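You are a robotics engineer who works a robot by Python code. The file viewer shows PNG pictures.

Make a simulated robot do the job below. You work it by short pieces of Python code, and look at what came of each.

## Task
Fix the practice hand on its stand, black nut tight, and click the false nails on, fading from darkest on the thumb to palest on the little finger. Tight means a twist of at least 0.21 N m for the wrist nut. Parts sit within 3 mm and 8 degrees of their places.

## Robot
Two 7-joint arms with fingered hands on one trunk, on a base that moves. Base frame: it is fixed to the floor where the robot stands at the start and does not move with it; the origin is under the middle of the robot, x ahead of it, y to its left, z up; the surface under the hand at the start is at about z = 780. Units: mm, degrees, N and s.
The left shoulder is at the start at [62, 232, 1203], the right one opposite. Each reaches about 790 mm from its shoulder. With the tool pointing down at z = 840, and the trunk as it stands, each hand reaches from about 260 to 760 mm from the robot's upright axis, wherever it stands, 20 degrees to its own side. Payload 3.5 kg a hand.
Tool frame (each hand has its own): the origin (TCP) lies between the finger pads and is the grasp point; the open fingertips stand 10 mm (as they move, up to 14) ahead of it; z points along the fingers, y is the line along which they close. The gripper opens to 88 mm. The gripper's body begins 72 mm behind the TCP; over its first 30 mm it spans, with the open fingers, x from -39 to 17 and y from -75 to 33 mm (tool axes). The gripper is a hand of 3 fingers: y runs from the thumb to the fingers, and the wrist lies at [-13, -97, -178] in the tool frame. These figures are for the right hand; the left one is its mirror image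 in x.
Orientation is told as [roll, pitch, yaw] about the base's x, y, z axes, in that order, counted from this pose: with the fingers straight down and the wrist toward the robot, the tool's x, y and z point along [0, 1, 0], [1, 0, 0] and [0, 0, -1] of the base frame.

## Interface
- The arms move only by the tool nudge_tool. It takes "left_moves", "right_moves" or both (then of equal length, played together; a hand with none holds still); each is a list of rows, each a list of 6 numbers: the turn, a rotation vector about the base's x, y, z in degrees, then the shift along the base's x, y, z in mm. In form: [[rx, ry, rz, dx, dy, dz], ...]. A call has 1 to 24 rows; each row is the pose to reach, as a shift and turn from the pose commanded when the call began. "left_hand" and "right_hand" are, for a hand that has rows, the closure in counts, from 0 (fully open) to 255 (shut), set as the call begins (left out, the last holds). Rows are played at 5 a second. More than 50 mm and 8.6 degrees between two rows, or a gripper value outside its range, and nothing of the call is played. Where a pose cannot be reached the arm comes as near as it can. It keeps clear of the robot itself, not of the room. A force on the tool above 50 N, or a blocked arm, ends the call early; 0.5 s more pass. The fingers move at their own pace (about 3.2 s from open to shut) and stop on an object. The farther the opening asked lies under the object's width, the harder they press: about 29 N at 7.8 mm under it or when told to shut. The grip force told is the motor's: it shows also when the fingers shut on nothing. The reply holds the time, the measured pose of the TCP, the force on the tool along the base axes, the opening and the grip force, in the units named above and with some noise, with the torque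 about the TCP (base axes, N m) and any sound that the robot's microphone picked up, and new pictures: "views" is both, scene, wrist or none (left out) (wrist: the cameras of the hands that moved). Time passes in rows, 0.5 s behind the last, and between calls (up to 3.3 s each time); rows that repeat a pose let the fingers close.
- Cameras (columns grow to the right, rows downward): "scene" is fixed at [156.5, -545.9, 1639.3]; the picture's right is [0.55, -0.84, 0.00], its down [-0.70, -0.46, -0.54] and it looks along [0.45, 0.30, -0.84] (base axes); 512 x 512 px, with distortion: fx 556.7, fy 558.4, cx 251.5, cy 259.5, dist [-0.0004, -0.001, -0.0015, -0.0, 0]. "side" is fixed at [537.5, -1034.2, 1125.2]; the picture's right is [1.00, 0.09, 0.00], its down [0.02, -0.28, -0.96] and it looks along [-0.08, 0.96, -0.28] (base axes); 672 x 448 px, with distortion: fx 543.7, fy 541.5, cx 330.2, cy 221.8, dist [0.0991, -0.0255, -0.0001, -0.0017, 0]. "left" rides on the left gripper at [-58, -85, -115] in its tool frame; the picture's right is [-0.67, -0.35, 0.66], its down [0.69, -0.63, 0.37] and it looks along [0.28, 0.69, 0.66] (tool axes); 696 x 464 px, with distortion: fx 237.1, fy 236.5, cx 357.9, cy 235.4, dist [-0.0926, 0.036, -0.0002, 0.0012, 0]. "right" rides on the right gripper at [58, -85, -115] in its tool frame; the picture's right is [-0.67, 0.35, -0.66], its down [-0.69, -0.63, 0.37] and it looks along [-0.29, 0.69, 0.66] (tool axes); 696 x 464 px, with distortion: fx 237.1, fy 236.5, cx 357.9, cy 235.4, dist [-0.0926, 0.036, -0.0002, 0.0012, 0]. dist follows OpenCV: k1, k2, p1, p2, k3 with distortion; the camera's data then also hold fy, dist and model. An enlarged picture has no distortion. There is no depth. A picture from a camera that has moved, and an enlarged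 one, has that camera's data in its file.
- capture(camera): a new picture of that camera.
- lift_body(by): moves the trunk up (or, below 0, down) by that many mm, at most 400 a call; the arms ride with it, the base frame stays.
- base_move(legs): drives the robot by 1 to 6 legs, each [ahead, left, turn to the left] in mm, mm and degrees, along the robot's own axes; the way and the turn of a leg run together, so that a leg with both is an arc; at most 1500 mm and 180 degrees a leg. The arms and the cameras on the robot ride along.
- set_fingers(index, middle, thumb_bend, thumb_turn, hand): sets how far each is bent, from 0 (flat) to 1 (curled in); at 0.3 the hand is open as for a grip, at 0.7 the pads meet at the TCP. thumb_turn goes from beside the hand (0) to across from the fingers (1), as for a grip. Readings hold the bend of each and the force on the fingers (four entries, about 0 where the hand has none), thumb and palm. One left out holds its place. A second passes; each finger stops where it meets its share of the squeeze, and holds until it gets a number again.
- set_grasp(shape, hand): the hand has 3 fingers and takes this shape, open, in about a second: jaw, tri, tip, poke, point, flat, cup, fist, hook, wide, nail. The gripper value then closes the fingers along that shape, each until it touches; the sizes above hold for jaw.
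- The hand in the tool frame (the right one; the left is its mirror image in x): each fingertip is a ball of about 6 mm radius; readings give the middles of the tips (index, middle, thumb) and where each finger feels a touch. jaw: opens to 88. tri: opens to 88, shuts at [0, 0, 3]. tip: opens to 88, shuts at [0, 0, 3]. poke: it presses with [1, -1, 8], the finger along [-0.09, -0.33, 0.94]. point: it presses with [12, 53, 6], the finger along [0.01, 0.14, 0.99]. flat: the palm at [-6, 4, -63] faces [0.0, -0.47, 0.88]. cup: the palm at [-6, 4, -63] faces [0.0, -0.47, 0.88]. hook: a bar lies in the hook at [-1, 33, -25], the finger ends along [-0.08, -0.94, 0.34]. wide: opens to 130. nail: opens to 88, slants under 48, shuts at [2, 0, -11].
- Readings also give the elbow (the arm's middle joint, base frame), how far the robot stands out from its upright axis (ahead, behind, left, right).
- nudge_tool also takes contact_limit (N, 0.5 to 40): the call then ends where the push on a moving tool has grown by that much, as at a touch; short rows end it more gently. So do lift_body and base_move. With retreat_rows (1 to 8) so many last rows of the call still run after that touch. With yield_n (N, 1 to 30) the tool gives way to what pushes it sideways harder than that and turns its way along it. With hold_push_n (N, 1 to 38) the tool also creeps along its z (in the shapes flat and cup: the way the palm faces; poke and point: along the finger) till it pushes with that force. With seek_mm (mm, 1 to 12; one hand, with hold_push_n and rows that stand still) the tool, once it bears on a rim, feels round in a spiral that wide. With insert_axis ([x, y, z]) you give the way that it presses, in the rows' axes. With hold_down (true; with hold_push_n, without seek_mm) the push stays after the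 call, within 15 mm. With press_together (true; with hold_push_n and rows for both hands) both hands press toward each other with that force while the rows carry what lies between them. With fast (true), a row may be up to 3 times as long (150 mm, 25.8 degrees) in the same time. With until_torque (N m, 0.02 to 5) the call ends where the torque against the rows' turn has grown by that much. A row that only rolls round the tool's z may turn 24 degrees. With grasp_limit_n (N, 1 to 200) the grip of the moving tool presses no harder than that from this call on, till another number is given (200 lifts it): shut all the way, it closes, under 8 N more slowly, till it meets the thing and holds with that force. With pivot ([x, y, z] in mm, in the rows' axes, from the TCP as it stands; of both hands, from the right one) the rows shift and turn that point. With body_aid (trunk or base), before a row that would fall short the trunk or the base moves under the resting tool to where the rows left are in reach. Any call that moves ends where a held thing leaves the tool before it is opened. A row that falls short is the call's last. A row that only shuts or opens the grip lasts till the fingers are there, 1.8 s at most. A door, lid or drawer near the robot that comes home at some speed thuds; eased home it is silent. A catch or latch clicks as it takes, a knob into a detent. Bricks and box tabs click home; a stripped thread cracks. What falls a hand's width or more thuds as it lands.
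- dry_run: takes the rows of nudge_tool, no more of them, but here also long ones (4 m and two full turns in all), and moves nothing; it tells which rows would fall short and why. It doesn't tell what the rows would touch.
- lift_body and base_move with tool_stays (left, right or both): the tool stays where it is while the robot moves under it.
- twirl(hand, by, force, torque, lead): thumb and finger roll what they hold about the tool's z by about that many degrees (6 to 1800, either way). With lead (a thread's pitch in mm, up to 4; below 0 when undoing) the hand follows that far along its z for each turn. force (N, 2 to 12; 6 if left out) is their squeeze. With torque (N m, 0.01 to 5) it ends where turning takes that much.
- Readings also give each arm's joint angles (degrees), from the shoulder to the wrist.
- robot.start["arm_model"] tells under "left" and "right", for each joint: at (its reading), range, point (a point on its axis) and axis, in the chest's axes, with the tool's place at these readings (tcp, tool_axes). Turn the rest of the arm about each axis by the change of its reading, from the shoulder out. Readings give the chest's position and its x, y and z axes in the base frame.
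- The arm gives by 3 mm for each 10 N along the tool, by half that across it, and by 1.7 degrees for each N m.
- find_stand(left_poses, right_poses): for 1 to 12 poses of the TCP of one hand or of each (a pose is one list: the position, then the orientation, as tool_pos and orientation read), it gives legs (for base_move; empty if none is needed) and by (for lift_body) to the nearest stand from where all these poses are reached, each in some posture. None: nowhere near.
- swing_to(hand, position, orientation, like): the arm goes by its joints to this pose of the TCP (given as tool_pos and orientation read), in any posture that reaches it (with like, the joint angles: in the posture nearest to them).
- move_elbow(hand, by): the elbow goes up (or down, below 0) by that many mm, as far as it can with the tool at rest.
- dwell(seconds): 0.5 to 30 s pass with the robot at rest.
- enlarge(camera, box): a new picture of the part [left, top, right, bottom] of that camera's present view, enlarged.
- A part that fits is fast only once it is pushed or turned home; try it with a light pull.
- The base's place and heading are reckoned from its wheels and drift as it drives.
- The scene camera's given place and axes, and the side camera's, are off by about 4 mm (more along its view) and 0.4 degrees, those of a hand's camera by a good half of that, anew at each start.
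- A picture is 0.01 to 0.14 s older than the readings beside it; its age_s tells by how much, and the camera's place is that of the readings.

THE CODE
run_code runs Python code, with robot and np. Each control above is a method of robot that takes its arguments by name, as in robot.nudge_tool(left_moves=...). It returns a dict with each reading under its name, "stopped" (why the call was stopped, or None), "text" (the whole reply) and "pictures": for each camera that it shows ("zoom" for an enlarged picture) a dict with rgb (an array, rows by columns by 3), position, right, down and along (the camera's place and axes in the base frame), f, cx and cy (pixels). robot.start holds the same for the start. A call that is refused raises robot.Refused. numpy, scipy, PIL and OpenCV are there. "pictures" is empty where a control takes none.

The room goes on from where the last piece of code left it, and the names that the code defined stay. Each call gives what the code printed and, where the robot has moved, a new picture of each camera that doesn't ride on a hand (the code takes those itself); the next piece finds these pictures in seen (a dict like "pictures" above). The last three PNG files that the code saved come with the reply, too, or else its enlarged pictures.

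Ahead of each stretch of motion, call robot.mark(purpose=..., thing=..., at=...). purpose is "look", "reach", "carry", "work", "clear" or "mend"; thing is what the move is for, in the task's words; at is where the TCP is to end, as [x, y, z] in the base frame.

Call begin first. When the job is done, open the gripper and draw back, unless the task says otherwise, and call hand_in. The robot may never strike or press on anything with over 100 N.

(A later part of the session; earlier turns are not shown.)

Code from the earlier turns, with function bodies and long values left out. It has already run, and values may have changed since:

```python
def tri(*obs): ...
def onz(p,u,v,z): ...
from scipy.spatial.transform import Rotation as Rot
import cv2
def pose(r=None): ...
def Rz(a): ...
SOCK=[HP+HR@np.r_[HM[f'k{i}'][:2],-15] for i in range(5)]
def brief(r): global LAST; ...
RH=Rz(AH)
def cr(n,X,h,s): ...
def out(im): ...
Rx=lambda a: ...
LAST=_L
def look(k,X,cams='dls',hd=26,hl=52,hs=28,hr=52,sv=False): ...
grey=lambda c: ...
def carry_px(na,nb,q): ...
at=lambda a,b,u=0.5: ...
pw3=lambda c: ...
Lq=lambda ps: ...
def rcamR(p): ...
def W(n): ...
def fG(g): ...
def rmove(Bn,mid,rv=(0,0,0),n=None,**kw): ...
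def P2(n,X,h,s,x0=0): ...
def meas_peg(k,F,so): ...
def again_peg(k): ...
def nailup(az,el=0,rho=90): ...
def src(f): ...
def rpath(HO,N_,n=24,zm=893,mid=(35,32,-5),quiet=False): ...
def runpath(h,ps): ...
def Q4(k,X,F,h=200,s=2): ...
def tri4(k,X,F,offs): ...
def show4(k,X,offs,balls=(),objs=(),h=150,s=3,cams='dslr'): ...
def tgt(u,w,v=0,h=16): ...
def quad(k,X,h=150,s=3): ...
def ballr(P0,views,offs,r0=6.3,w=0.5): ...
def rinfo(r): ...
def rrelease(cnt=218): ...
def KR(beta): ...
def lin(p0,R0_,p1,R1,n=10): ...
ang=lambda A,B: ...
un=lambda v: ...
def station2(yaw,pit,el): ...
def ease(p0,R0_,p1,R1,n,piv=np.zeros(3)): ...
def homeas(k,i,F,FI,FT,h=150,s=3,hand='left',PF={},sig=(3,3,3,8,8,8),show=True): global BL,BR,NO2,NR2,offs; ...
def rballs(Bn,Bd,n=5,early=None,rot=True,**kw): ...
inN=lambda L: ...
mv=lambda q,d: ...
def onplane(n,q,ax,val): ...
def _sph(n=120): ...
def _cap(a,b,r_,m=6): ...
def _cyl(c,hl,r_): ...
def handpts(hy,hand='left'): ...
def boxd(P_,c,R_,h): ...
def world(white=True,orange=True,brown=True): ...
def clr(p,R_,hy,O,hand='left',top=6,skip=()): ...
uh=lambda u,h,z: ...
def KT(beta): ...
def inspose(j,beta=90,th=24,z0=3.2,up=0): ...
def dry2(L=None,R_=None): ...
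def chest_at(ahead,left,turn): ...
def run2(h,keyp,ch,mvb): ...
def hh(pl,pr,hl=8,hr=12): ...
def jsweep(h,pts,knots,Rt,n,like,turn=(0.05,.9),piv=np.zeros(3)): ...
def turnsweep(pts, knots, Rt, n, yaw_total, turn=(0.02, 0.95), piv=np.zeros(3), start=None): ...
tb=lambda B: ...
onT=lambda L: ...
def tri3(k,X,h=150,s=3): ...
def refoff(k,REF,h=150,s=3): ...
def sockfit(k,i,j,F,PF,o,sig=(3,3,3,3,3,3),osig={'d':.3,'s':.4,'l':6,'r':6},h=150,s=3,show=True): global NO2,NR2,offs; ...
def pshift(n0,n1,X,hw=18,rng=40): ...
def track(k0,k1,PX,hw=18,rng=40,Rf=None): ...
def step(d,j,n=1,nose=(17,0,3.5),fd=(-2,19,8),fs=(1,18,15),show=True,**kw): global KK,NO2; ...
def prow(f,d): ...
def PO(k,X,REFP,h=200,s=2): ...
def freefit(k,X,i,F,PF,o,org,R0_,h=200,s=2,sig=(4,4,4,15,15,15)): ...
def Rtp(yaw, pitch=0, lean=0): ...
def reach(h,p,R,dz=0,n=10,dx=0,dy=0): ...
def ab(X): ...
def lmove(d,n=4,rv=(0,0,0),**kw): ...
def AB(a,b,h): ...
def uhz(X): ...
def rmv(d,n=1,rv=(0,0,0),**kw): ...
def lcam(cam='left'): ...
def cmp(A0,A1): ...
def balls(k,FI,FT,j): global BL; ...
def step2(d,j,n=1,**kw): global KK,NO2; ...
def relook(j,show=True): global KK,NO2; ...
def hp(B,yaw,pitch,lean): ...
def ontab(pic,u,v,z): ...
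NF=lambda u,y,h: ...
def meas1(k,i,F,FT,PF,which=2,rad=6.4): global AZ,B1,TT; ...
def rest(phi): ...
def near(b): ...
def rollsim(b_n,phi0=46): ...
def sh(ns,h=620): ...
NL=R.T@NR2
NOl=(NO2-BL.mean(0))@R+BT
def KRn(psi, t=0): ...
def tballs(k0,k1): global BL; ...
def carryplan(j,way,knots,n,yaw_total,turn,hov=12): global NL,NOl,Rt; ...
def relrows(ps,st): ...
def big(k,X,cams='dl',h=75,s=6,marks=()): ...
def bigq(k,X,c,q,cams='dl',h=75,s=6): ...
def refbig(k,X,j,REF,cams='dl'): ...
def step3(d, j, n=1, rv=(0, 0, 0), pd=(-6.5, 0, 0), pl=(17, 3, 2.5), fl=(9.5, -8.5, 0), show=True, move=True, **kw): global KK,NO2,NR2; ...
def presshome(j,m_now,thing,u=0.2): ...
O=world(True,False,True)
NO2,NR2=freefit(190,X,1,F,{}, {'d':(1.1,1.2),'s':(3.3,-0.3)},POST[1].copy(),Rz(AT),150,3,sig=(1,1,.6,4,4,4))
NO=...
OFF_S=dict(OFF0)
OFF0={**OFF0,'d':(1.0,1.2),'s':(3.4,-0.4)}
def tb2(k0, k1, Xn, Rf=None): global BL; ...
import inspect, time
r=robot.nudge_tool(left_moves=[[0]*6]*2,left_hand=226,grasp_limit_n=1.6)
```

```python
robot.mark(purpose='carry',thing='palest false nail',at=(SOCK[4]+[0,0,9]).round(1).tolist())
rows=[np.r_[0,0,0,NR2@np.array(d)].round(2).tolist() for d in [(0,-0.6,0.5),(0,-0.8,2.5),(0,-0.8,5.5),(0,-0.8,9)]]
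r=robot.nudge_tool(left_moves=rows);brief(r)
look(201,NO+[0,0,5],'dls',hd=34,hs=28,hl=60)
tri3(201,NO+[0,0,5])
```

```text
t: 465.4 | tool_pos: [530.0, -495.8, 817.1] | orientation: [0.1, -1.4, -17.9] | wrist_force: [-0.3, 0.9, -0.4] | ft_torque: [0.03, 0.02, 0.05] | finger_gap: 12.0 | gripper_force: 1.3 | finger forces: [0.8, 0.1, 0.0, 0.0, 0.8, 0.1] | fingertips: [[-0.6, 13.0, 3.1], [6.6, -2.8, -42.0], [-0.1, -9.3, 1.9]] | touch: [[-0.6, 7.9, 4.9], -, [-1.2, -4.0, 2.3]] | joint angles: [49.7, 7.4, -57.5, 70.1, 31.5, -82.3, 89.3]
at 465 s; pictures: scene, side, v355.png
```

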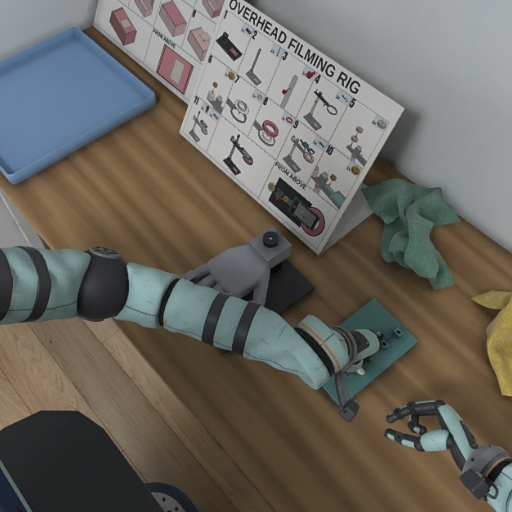

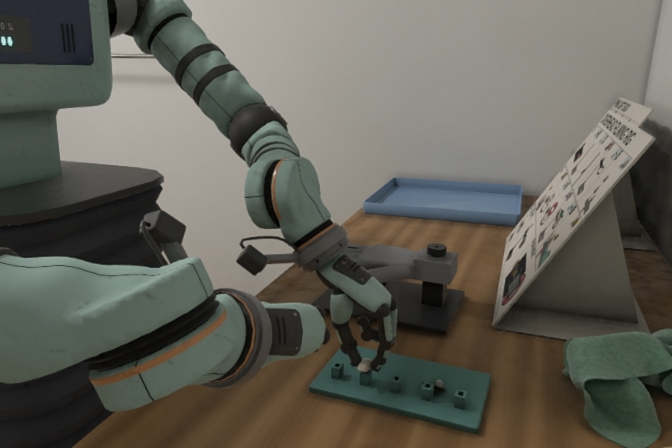

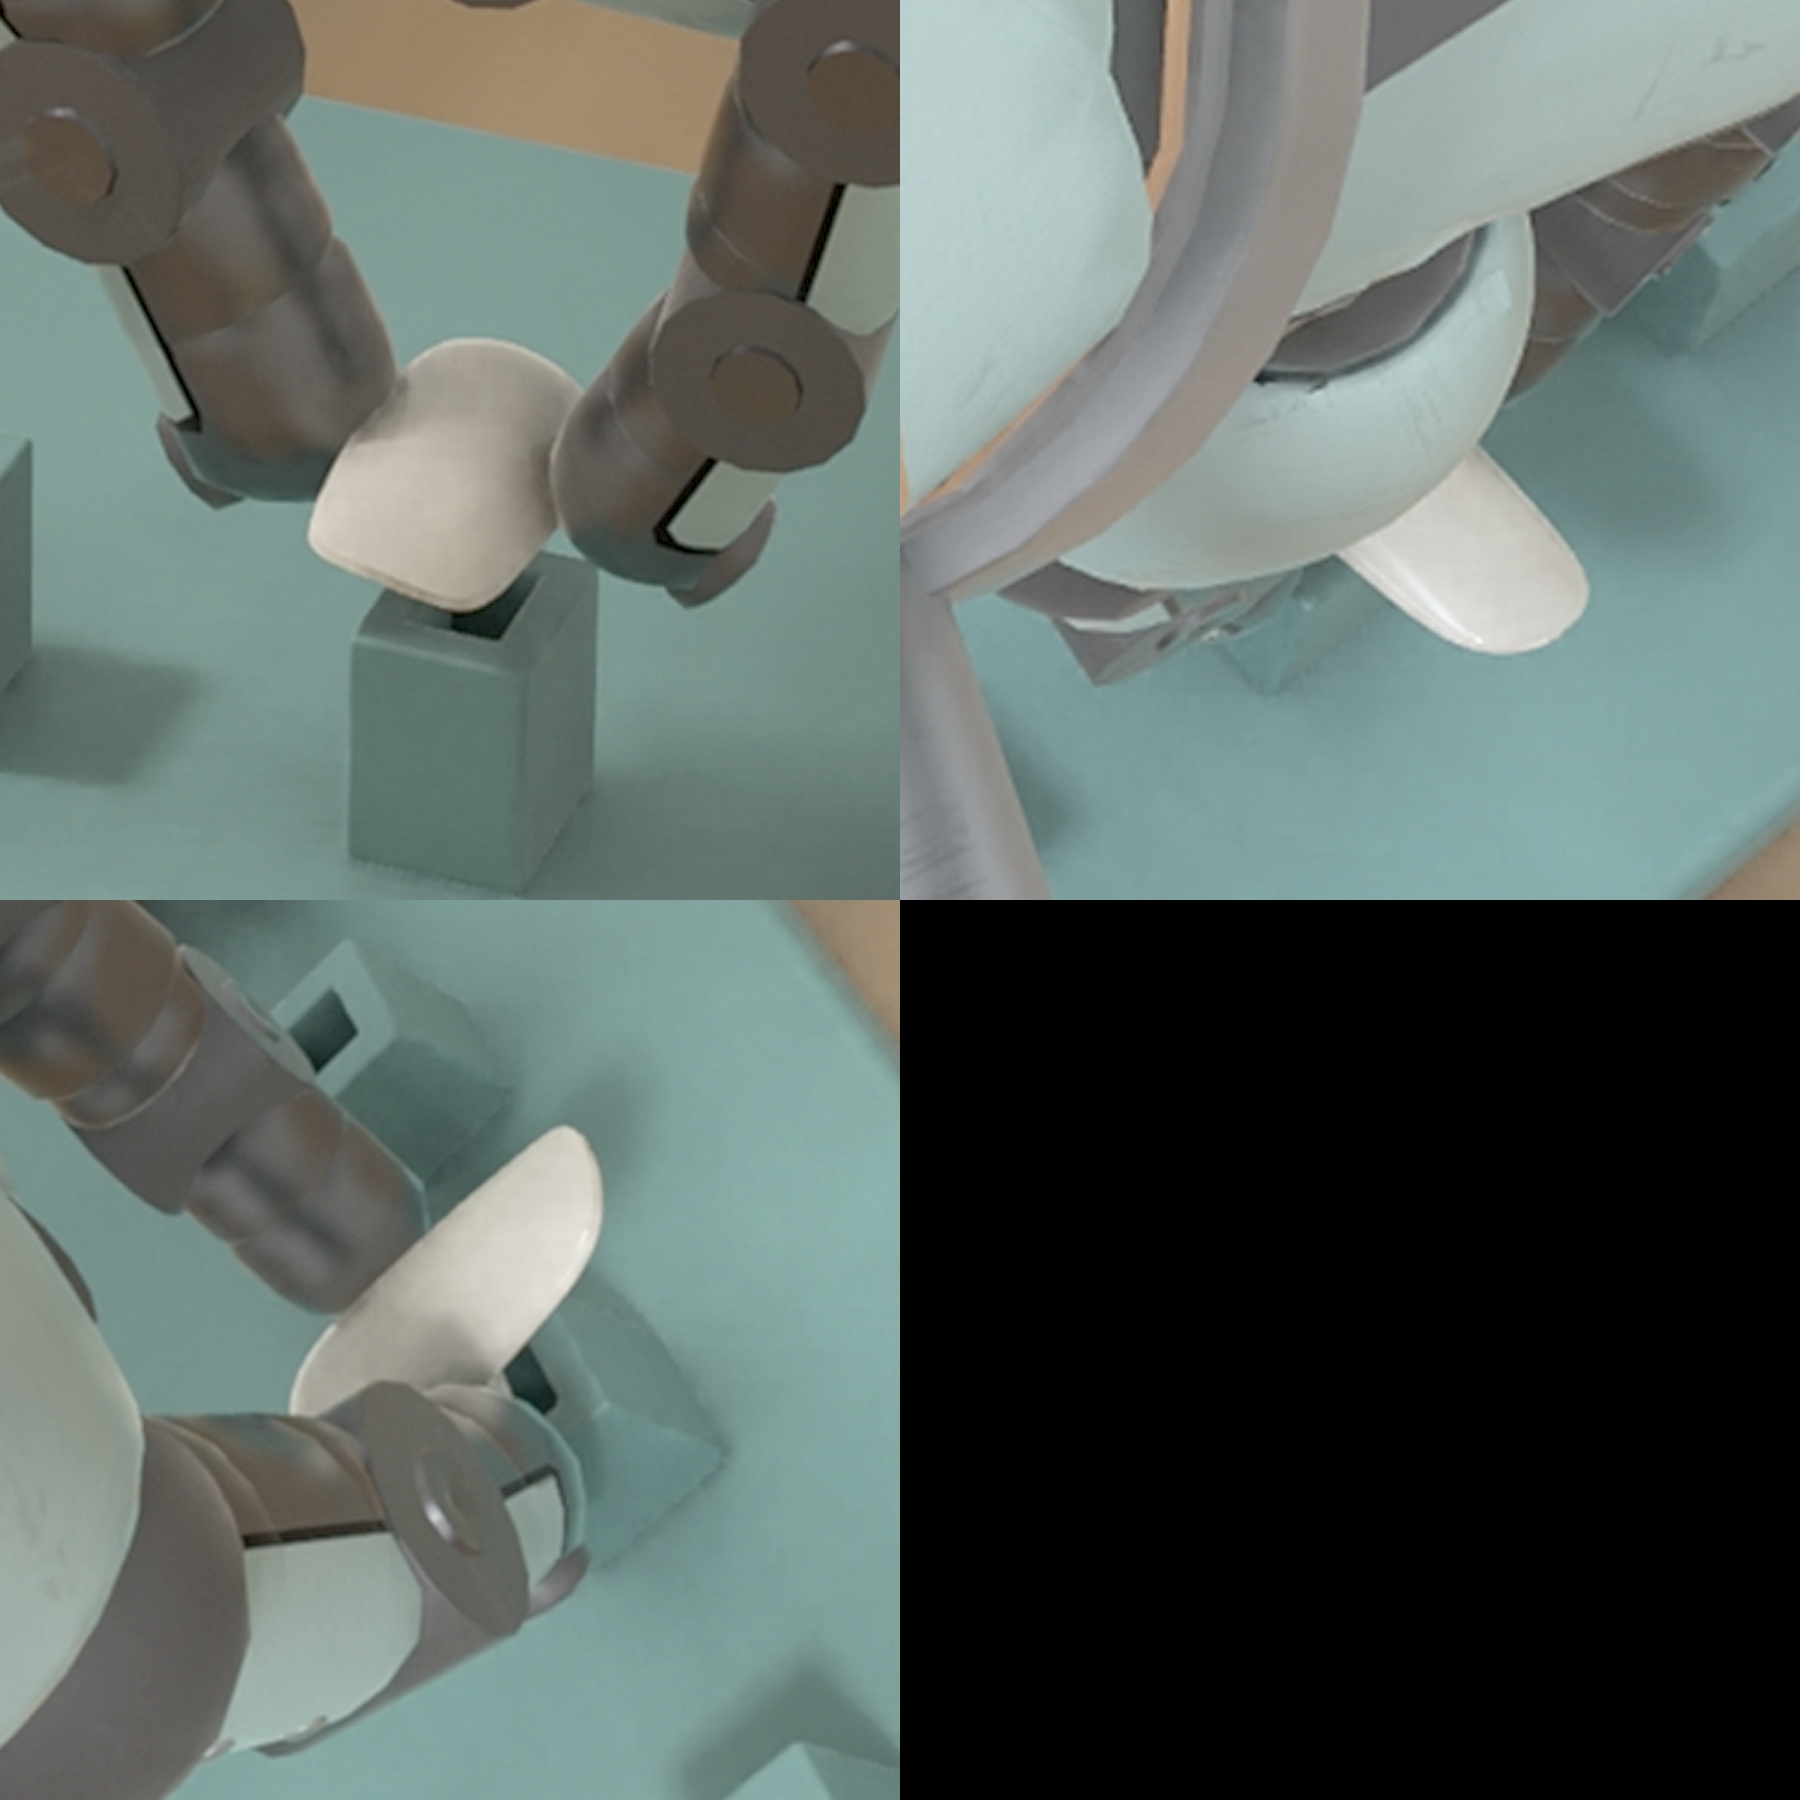

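```python
NOw=NO.copy();NO=NOw+[0,0,5]
NO2=NO2+NR2@[0,0.3,8.7];NR2=NR2@Rx(-13)
F={'d':[(307,538),(316,498),(340,447),(372,412),(410,368),(440,345),(478,338),(520,345),(555,363),(578,386),(545,541),(515,578),(487,604),(460,611),(420,603),(370,581),(325,560)],
   's':[(1480,446),(1520,489),(1560,538),(1584,574),(1588,598),(1577,625),(1545,645),(1505,654),(1470,649),(1435,634),(1390,599),(1345,558)],
   'l':[(565,1125),(530,1143),(480,1186),(430,1231),(380,1279),(335,1325),(305,1356),(292,1390),(585,1136),(598,1162),(603,1195),(598,1240),(580,1275),(545,1320),(505,1365)]}
FI={'d':[(550,470),(553,505),(568,545),(600,572),(640,584)],'l':[(262,1282),(290,1303),(320,1313),(340,1311),(426,1190),(429,1215)]}
FT={'d':[(395,365),(388,395),(320,497),(280,499),(245,494)],'l':[(450,1385),(490,1386),(525,1405),(560,1440)]}
homeas(201,1,F,FI,FT,sig=(3,3,3,10,8,8))
print(Rot.from_matrix(Rz(107.8)@NR2).as_euler('xyz',degrees=True),NO2)
```

```text
nail [-0.34 -0.4  -0.29  2.19  0.22  1.12] peg tip [-0.37 -0.17 -6.28] cost 12.2 {'d201_n': [0.4, 1.6], 's201_n': [3.1, -1.0], 'l201_n': [-8.7, -6.0]}
(np.float64(5.87), np.float64(0.26)) (np.float64(6.4), np.float64(0.26)) 
balls in nail [[  1.    10.37   3.78]
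 [  0.34 -11.51   0.26]] 
read [[  1.24  11.66   5.31]
 [  0.26 -10.34   1.59]]
balls in tool [[  0.02  11.4    6.81]
 [  0.2  -10.72   5.45]]
nail in left tool [0.81 0.44 8.22] [-12.65   0.51   1.28]
nail in right tool [-25.31 111.46  85.31] [ 77.16  38.6  -14.98]
[-11.34   0.77   1.  ] [ 531.08 -494.99  807.91]
at 465 s; pictures: v356.png
```

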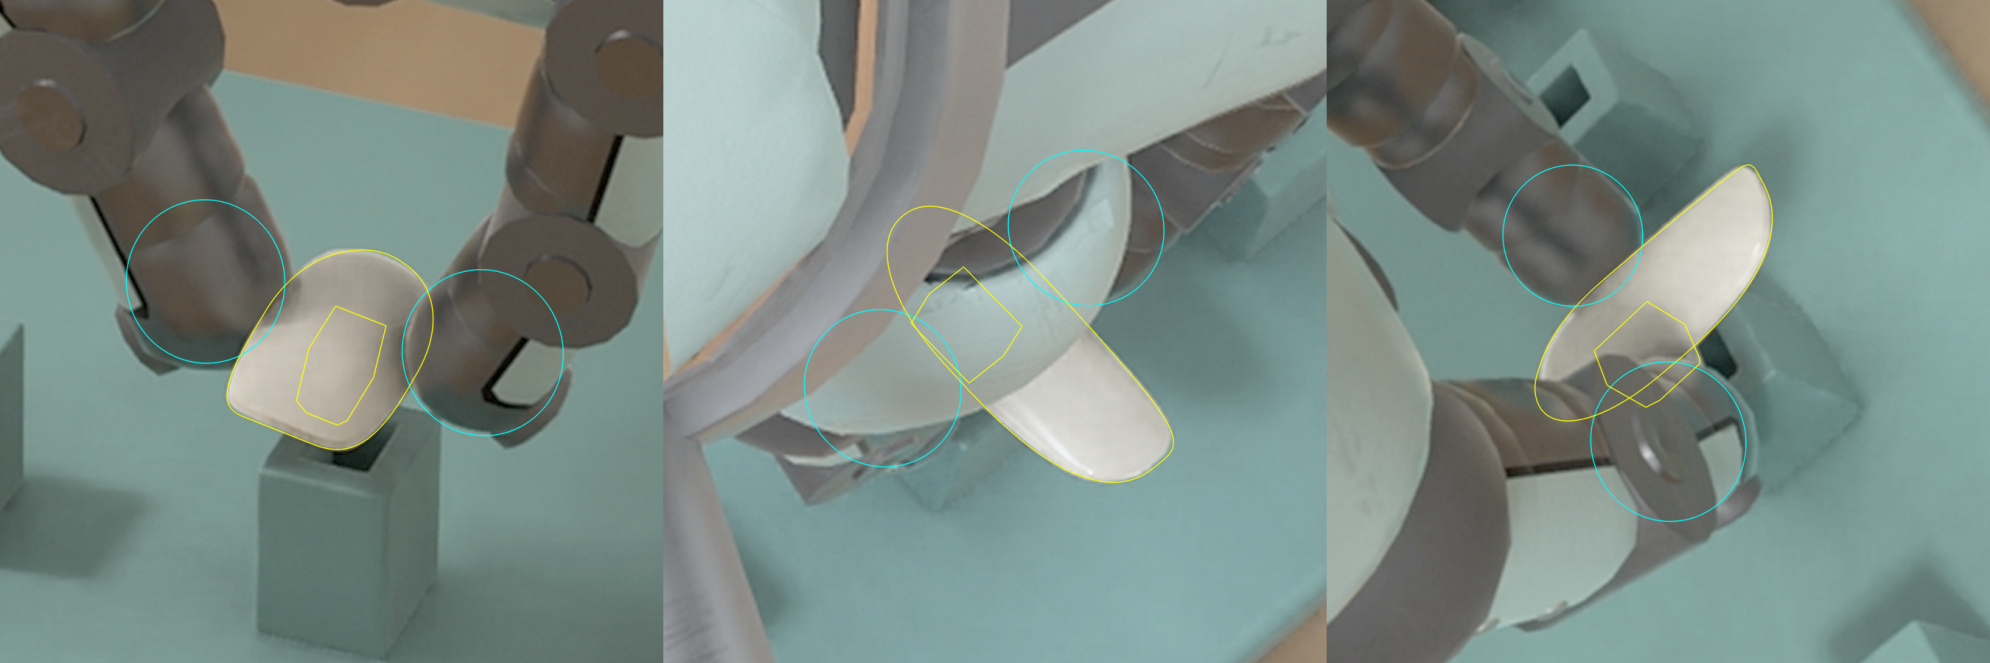

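```python
print({k:[np.round(a,0) for a in v] for k,v in O.items() if k in('white','pink','brown')});print(list(O));print(SOCK)
O.pop('white',None)
ps,rows=carryplan(4,[lambda o:o+[-4,12,40],lambda o:np.array([500,-370,885]),lambda o:np.array([490,-240,888]),lambda o:SOCK[4]+[0,-3,28]],[0,.13,.42,.72,.88,1],20,-90,(0.06,.9),hov=12)
```

```text
{'white': [array([ 530., -499.,  801.]), array([[-0.,  1.,  0.],
       [-1., -0., -0.],
       [-0.,  0.,  1.]]), array([14.,  6.,  2.])], 'brown': [array([ 606., -497.,  790.]), array([[-1., -1.,  0.],
       [ 1., -1.,  0.],
       [ 0.,  0.,  1.]]), array([14.,  8.,  5.])], 'pink': [array([ 462., -206.,  847.]), array([[-1., -0.,  0.],
       [ 0., -1.,  0.],
       [ 0.,  0.,  1.]]), array([14.,  7.,  2.])]}
['post0', 'post1', 'post2', 'post3', 'post4', 'tray', 'table', 'white', 'brown', 'f0', 'cap0', 'f1', 'cap1', 'f2', 'cap2', 'f3', 'cap3', 'f4', 'cap4', 'phand', 'nut', 'base', 'sign', 'red', 'orange', 'pink']
[array([ 497.04, -311.54,  844.3 ]), array([ 451.3, -258.6,  844.3]), array([ 450.08, -230.24,  844.3 ]), array([ 466.14, -207.18,  844.3 ]), array([ 494.3 , -188.47,  844.3 ])]
target ori [  -0.45  -12.75 -109.3 ]
[ 530. -494.  824.] [(21.7, 'i0', 'post1'), (21.8, 'tnail', 'post0')] nail (np.float64(19.1), 'post1')
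[ 529. -490.  838.] [(33.7, 'tnail', 'post0'), (35.0, 'i0', 'post1')] nail (np.float64(32.8), 'post1')
[ 527. -484.  849.] [(44.2, 'tnail', 'post0'), (46.2, 'inail', 'post1')] nail (np.float64(44.3), 'post1')
[ 524. -475.  858.] [(53.3, 'tnail', 'post0'), (55.0, 'inail', 'post1')] nail (np.float64(54.1), 'post1')
[ 520. -458.  866.] [(65.5, 'inail', 'post1'), (65.7, 'tnail', 'post0')] nail (np.float64(65.4), 'post0')
[ 514. -436.  874.] [(79.1, 'inail', 'post0'), (80.4, 'i0', 'post0')] nail (np.float64(80.1), 'post0')
[ 508. -411.  880.] [(77.6, 'tnail', 'f0'), (78.9, 't0', 'f0')] nail (np.float64(83.4), 'f0')
[ 502. -385.  884.] [(57.5, 'tnail', 'f0'), (59.9, 't0', 'f0')] nail (np.float64(65.6), 'f0')
[ 499. -361.  885.] [(41.4, 'tnail', 'f0'), (44.7, 't0', 'f0')] nail (np.float64(49.3), 'f0')
[ 496. -335.  886.] [(34.1, 'tnail', 'f0'), (35.1, 'tnail', 'cap0')] nail (np.float64(37.9), 'f0')
[ 494. -309.  887.] [(22.7, 'tnail', 'phand'), (25.7, 't0', 'phand')] nail (np.float64(30.1), 'phand')
[ 492. -283.  888.] [(23.7, 'tnail', 'phand'), (25.8, 't0', 'phand')] nail (np.float64(24.5), 'phand')
[ 490. -259.  888.] [(27.0, 'tnail', 'phand'), (28.7, 'inail', 'phand')] nail (np.float64(26.2), 'phand')
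[ 490. -238.  888.] [(30.1, 'tnail', 'phand'), (30.9, 'inail', 'phand')] nail (np.float64(29.1), 'phand')
[ 491. -218.  885.] [(29.2, 'tnail', 'pink'), (30.4, 'tnail', 'phand')] nail (np.float64(29.7), 'phand')
[ 493. -200.  879.] [(25.3, 'tnail', 'f4'), (26.2, 'tnail', 'cap4')] nail (np.float64(27.5), 'pink')
[ 494. -192.  873.] [(19.5, 'tnail', 'f4'), (21.3, 'tnail', 'cap4')] nail (np.float64(22.4), 'f4')
[ 494. -190.  867.] [(14.8, 'tnail', 'f4'), (16.1, 't0', 'f4')] nail (np.float64(16.9), 'f4')
[ 494. -189.  862.] [(10.6, 'tnail', 'f4'), (10.8, 't0', 'f4')] nail (np.float64(11.4), 'f4')
[ 494. -188.  856.] [(5.8, 't0', 'f4'), (7.8, 'tnail', 'f4')] nail (np.float64(6.0), 'f4')
err 0 minmg 26 endmg 28 zw 1006 q [ 29.  59. -38.  87. 136. -80. -62.] elb [ 322.   94. 1083.] wr [ 552.  -65. 1015.]
6.301030135125452
every row is in reach
at 465 s; pictures: scene, side
```

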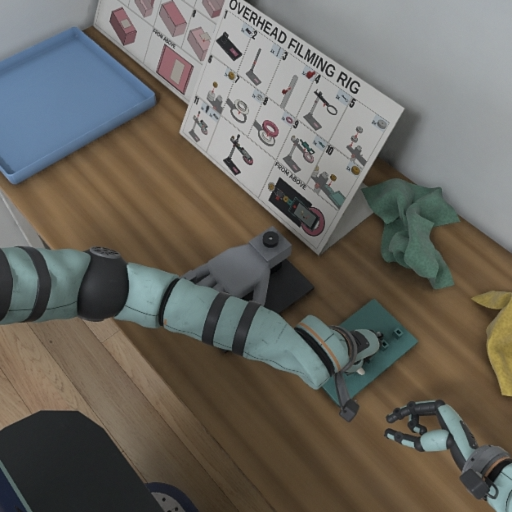

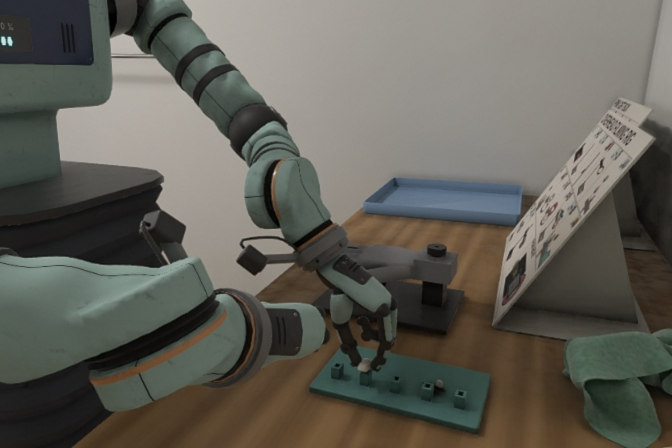

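```python
print([np.round(a,2) for a in O['sign']])
for p_,R_ in ps[::3]+[ps[-1]]: print(clr(p_,R_,12,{'sign':O['sign'],'nut':O['nut']},top=3))
```

```text
[array([ 790.58, -150.05,  900.  ]), array([[ 0.96,  0.26,  0.  ],
       [-0.26,  0.96, -0.  ],
       [-0.  ,  0.  ,  1.  ]]), array([ 40, 215, 130])]
[(186.2, 'wrist', 'nut'), (188.0, 'palm', 'nut'), (190.9, 'palm', 'sign')]
[(177.8, 'wrist', 'nut'), (180.0, 'palm', 'nut'), (182.5, 'mj0', 'nut')]
[(136.1, 'mj0', 'nut'), (137.2, 'm1', 'nut'), (139.5, 'tj', 'nut')]
[(98.6, 'mj0', 'nut'), (99.5, 'mj', 'nut'), (99.8, 'm1', 'nut')]
[(92.9, 'mj', 'nut'), (94.8, 'm2', 'nut'), (95.6, 'm1', 'nut')]
[(109.2, 'mj', 'nut'), (110.4, 'm2', 'nut'), (111.3, 'm1', 'nut')]
[(112.1, 'mj', 'nut'), (112.5, 'm2', 'nut'), (113.2, 'm1', 'nut')]
[(111.9, 'mj', 'nut'), (112.1, 'm2', 'nut'), (112.9, 'm1', 'nut')]
at 465 s; pictures: none, as the robot has not moved
```

```python
robot.mark(purpose='carry',thing='palest false nail to the little finger',at=ps[-1][0].round(1).tolist())
r=robot.nudge_tool(left_moves=rows);brief(r)
OFF_T=OFF0;OFF0=OFF_S
p,R=pose(LAST);NO2=p+R@NOl;NR2=R@NL
NO=SOCK[4]+RH@[3,0,7]
look(202,NO,'dls',hd=24,hs=28,hl=60);tri3(202,NO)
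```

```text
t: 466.9 | tool_pos: [514.6, -439.0, 876.9] | orientation: [-0.1, -4.2, -40.1] | wrist_force: [0.1, 0.4, 0.4] | ft_torque: [0.01, -0.02, 0.0] | finger_gap: 11.0 | gripper_force: 0.0 | finger forces: [0.0, 0.1, 0.0, 0.0, 0.0, 0.0] | fingertips: [[-1.0, 11.1, 3.7], [7.4, -3.0, -39.4], [-0.2, -10.7, 2.6]] | joint angles: [47.1, 27.2, -57.0, 97.4, 43.7, -77.2, 68.9] | stopped in row 6 (left hand): the held thing left the tool; the commanded pose is now the measured one
at 467 s; pictures: scene, side, v357.png
```

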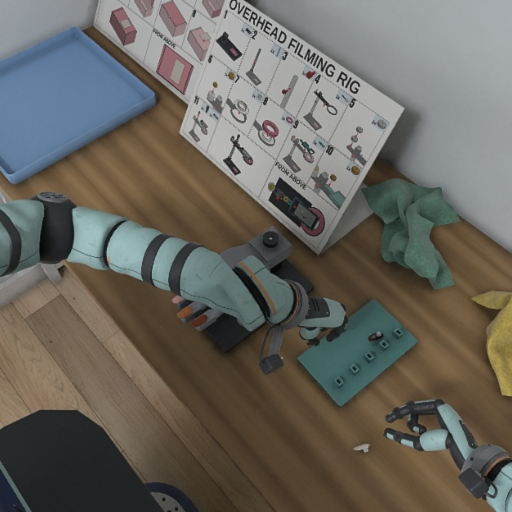

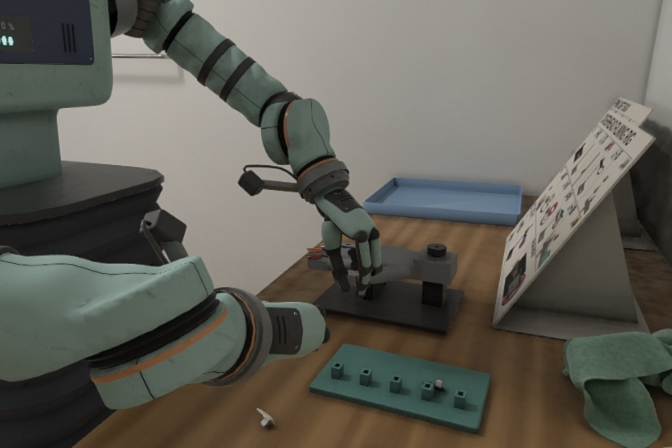

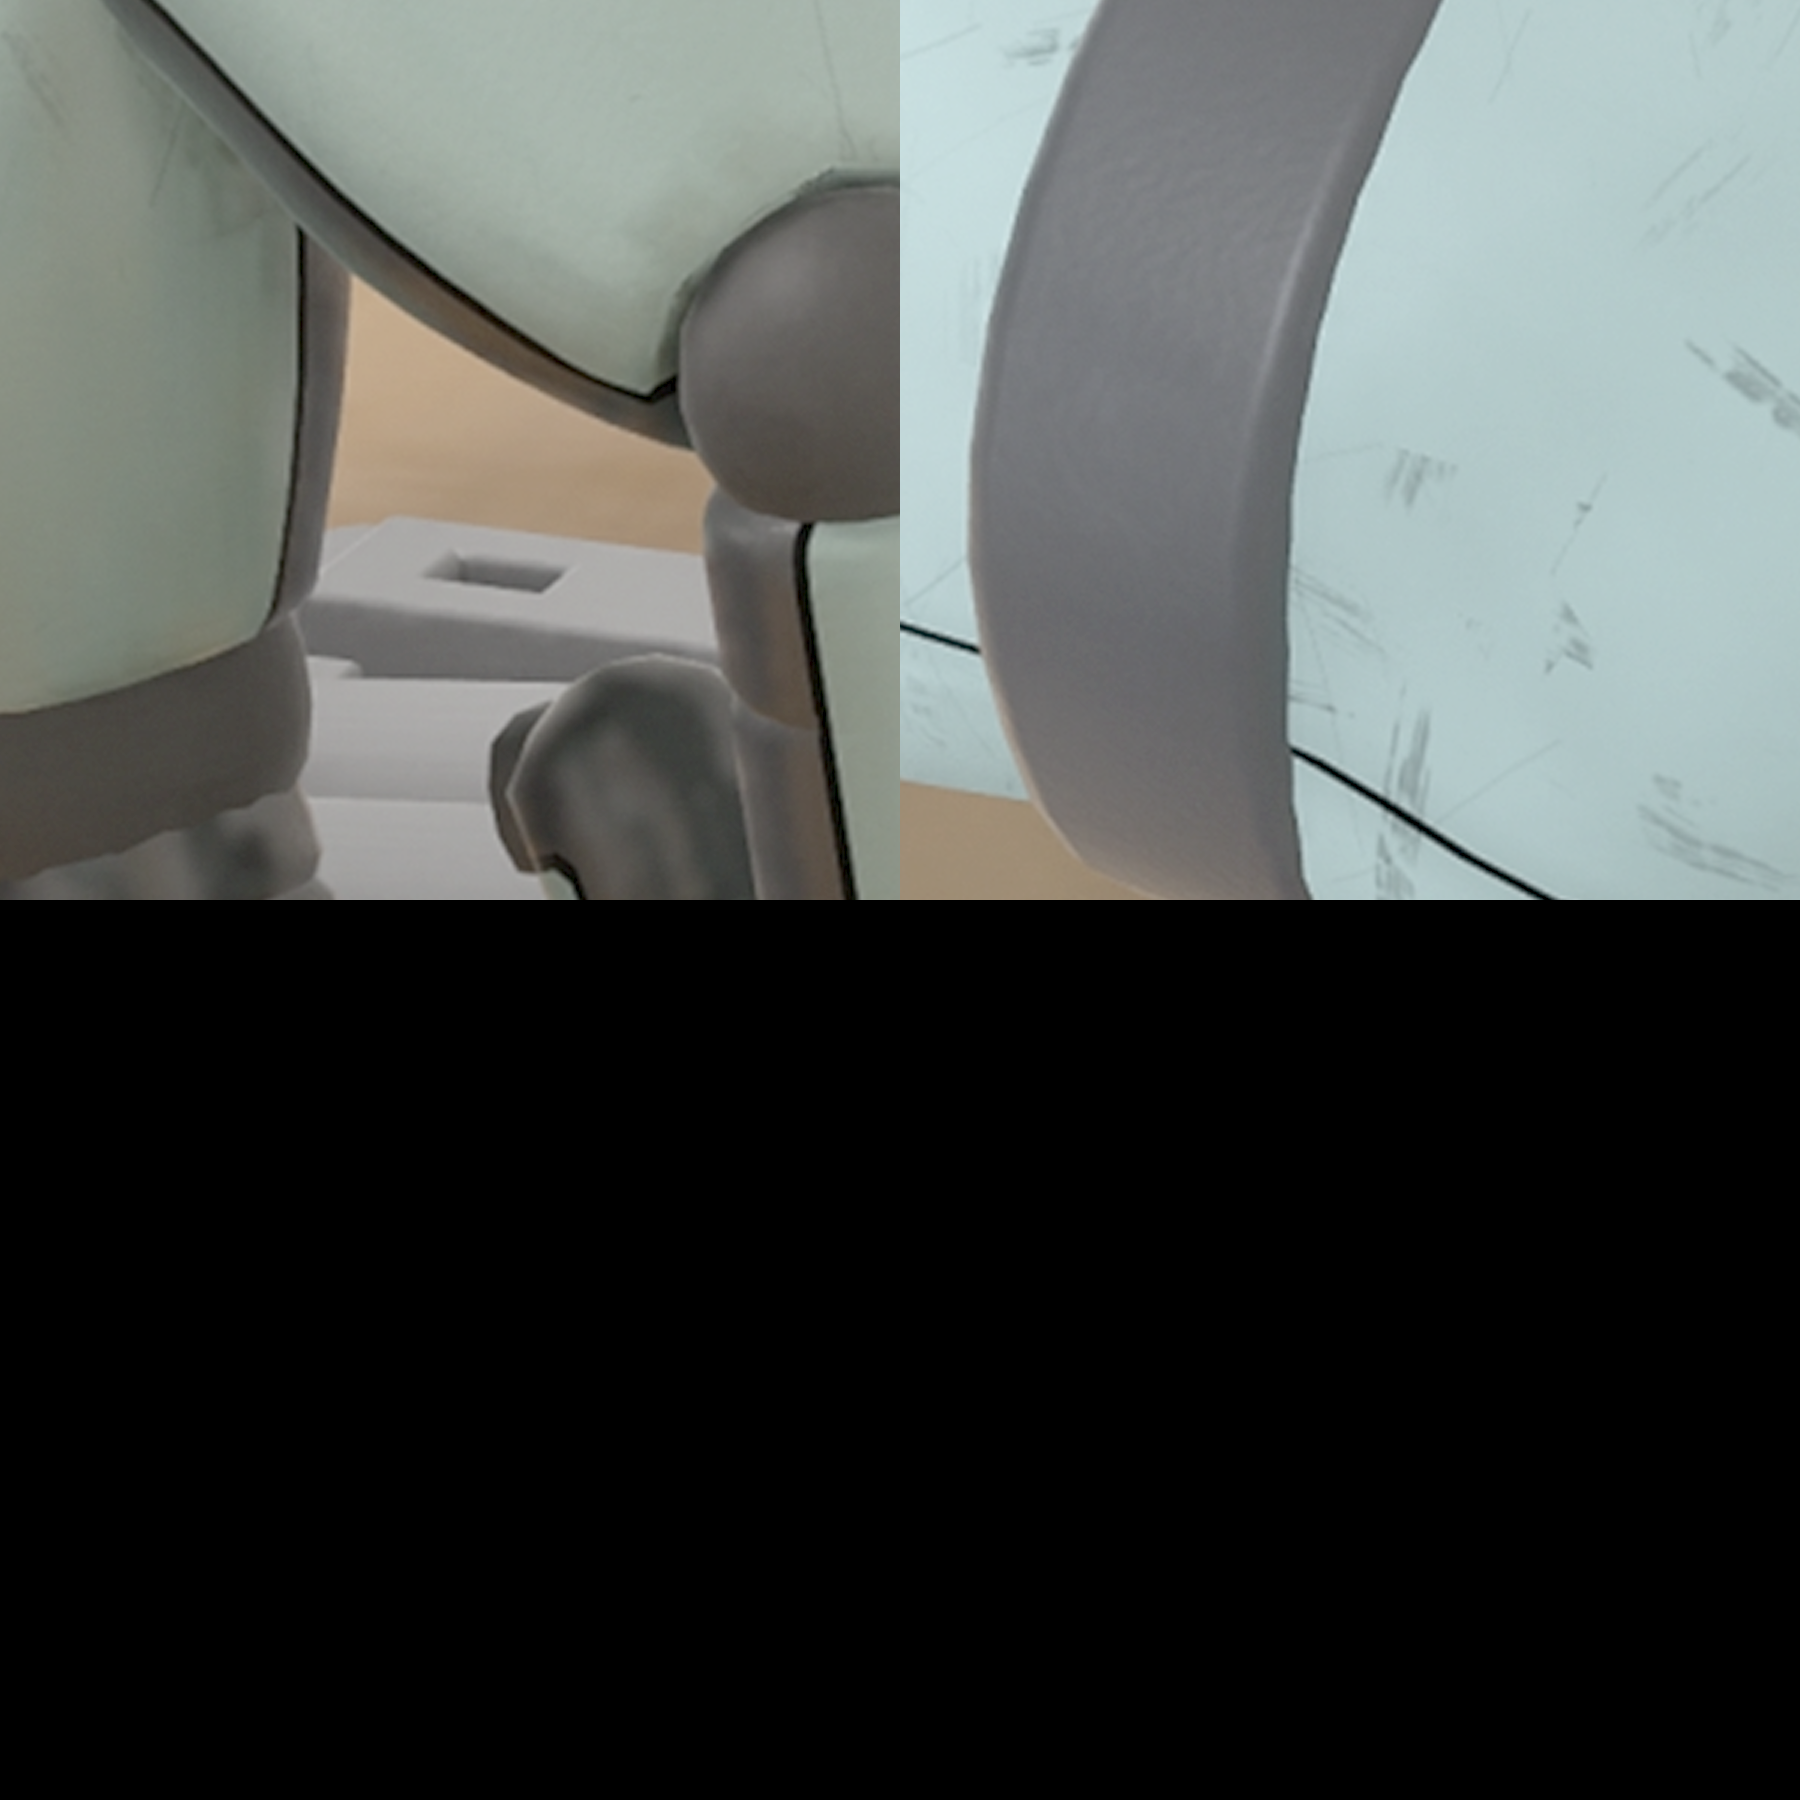

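```python
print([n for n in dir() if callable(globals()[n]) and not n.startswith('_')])
a=robot.capture(camera='scene')['pictures']['scene'];b=robot.capture(camera='side')['pictures']['side']
out(np.hstack([cv2.resize(a['rgb'][330:510,260:440],None,fx=4,fy=4),cv2.resize(b['rgb'][268:448,200:380],None,fx=4,fy=4)]))
```

```text
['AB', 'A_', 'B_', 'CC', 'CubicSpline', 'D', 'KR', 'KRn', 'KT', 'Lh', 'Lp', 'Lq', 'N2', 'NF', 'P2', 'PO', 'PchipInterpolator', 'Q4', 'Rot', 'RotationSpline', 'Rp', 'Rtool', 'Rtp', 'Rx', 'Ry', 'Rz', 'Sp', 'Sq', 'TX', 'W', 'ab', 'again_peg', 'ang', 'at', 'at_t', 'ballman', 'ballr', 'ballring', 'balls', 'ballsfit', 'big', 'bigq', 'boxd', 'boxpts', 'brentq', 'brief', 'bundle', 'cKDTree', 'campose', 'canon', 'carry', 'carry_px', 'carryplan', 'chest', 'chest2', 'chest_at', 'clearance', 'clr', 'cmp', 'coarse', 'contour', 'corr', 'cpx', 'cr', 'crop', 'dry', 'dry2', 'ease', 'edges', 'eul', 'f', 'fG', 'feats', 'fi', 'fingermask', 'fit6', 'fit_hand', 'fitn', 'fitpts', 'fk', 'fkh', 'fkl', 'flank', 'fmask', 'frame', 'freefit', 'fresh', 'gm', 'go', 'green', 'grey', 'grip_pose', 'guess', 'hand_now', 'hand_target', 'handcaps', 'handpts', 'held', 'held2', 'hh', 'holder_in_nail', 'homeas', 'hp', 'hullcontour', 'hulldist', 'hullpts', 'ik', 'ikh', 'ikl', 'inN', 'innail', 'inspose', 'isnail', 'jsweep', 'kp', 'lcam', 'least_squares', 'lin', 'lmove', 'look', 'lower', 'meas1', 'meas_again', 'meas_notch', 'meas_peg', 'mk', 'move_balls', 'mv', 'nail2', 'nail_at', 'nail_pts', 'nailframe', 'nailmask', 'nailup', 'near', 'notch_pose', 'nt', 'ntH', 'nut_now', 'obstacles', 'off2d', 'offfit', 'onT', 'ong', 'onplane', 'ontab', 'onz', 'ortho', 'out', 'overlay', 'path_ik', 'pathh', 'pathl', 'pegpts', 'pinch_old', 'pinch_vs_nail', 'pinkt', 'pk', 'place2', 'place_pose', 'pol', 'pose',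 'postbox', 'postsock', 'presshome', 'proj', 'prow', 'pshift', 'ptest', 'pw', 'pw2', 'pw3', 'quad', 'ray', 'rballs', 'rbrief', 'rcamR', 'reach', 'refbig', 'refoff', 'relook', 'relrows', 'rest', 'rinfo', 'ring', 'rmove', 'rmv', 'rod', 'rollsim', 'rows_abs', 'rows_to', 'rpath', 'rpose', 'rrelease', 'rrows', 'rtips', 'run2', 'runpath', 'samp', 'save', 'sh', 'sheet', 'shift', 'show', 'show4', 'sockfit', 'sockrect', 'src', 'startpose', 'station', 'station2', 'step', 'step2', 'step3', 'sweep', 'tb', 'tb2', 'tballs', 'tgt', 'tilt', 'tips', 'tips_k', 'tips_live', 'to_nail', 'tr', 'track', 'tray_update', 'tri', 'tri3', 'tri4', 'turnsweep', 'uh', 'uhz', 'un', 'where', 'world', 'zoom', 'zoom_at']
at 467 s; pictures: v358.png
```

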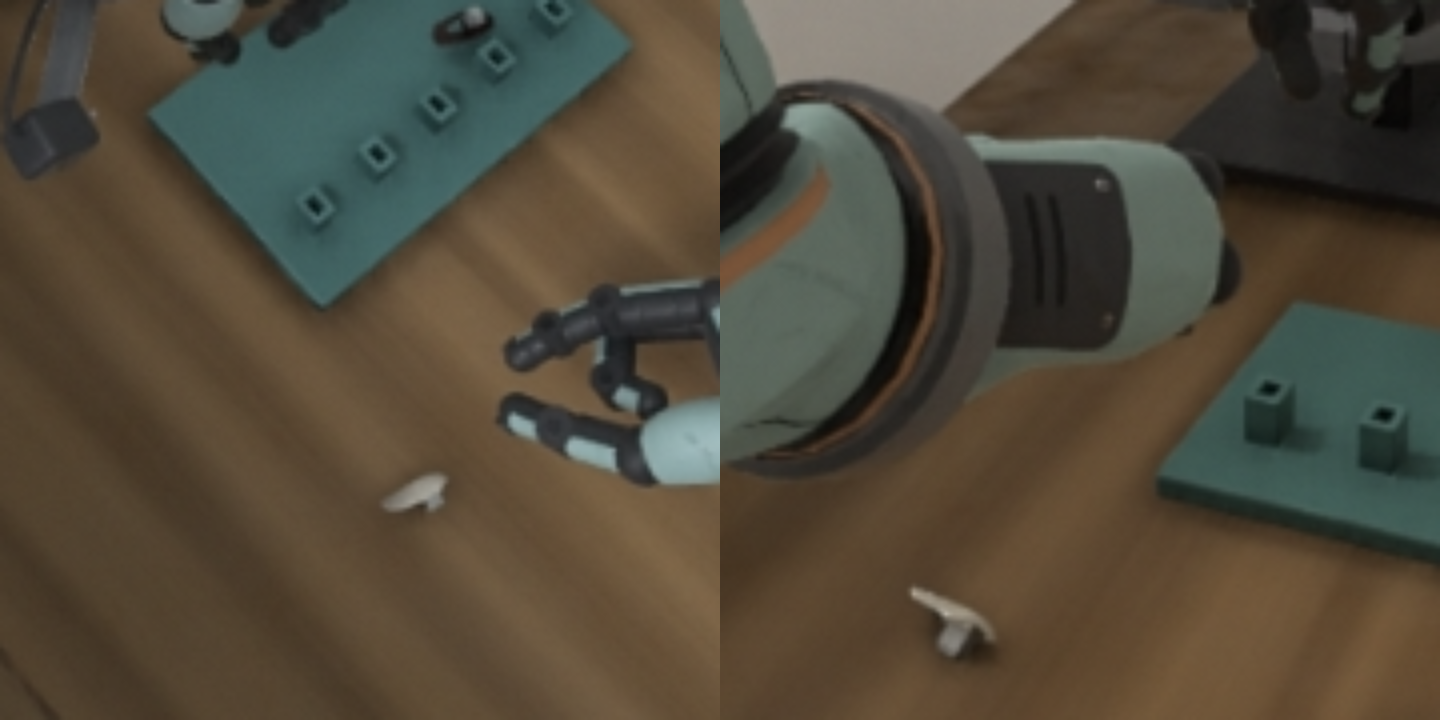

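```python
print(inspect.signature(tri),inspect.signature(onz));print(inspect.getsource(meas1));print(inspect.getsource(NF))
X1=onz(a,(364,453),782);X2=onz(b,(259,423),782);print(X1,X2)
NO=(np.array(X1)+np.array(X2)).ravel()/2
look(203,NO,'ds',hd=34,hs=28);look(203,NO,'r',hr=60);look(203,NO,'l',hl=40)
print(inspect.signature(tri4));tri4(203,NO,150,3)
```

```text
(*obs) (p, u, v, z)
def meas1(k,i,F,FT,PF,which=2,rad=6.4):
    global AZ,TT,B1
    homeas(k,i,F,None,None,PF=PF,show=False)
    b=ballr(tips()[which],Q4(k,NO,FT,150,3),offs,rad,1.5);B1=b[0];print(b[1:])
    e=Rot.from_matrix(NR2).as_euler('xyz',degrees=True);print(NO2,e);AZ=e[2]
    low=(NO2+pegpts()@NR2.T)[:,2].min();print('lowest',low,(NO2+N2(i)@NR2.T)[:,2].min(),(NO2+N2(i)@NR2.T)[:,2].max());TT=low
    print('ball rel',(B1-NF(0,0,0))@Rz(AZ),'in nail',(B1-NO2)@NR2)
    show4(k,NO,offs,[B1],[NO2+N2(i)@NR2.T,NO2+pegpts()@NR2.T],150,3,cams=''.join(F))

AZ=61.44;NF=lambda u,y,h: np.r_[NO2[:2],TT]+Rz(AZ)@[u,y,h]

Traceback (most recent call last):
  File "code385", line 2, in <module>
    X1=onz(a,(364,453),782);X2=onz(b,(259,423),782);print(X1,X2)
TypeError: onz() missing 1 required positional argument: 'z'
at 467 s; pictures: none, as the robot has not moved
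```

```python
X1=onz(a,364,453,782);X2=onz(b,259,423,782);print(X1,X2)
NO=(np.array(X1)+np.array(X2)).ravel()/2
look(203,NO,'ds',hd=34,hs=28)
for c,kw in (('r',dict(hr=40)),('l',dict(hl=40))):
    try: look(203,NO,c,**kw)
    except Exception as e: print(c,e)
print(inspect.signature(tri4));tri4(203,NO,150,3)
```

```text
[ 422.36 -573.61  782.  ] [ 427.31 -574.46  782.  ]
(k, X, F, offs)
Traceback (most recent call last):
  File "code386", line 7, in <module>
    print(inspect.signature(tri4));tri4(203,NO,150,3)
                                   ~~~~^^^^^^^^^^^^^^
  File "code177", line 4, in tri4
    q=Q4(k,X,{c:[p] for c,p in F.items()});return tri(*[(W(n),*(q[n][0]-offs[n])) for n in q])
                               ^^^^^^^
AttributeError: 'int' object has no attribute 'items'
at 467 s; pictures: 2338_zoom.png, 2340_zoom.png, 2342_zoom.png
```

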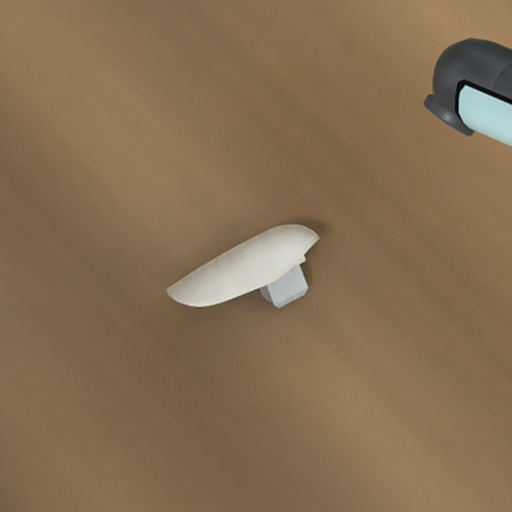

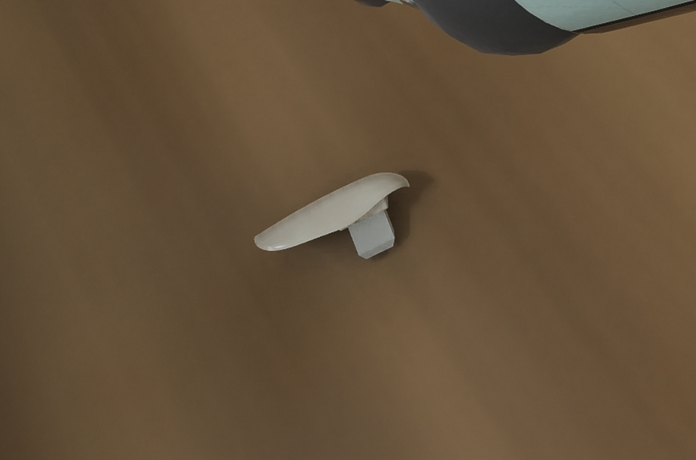

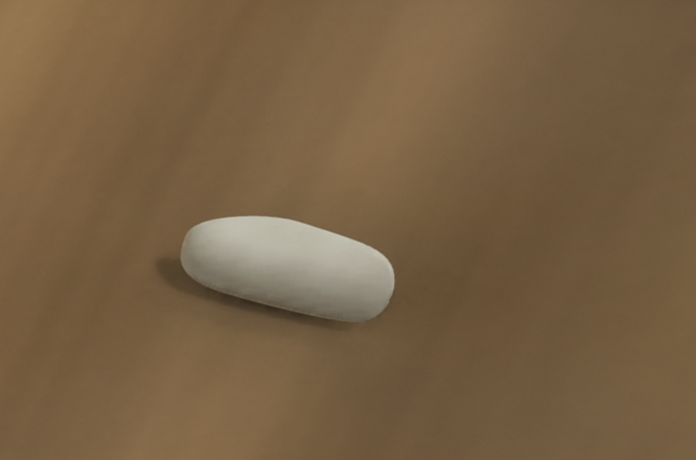

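```python
def four(k,X,h=150,s=3):
    a=[cr(f'{c}{k}_n',X,h,s) for c in 'dslr'];return out(np.vstack([np.hstack(a[:2]),np.hstack(a[2:])]))
four(203,NO)
```

```text
at 467 s; pictures: v359.png
```

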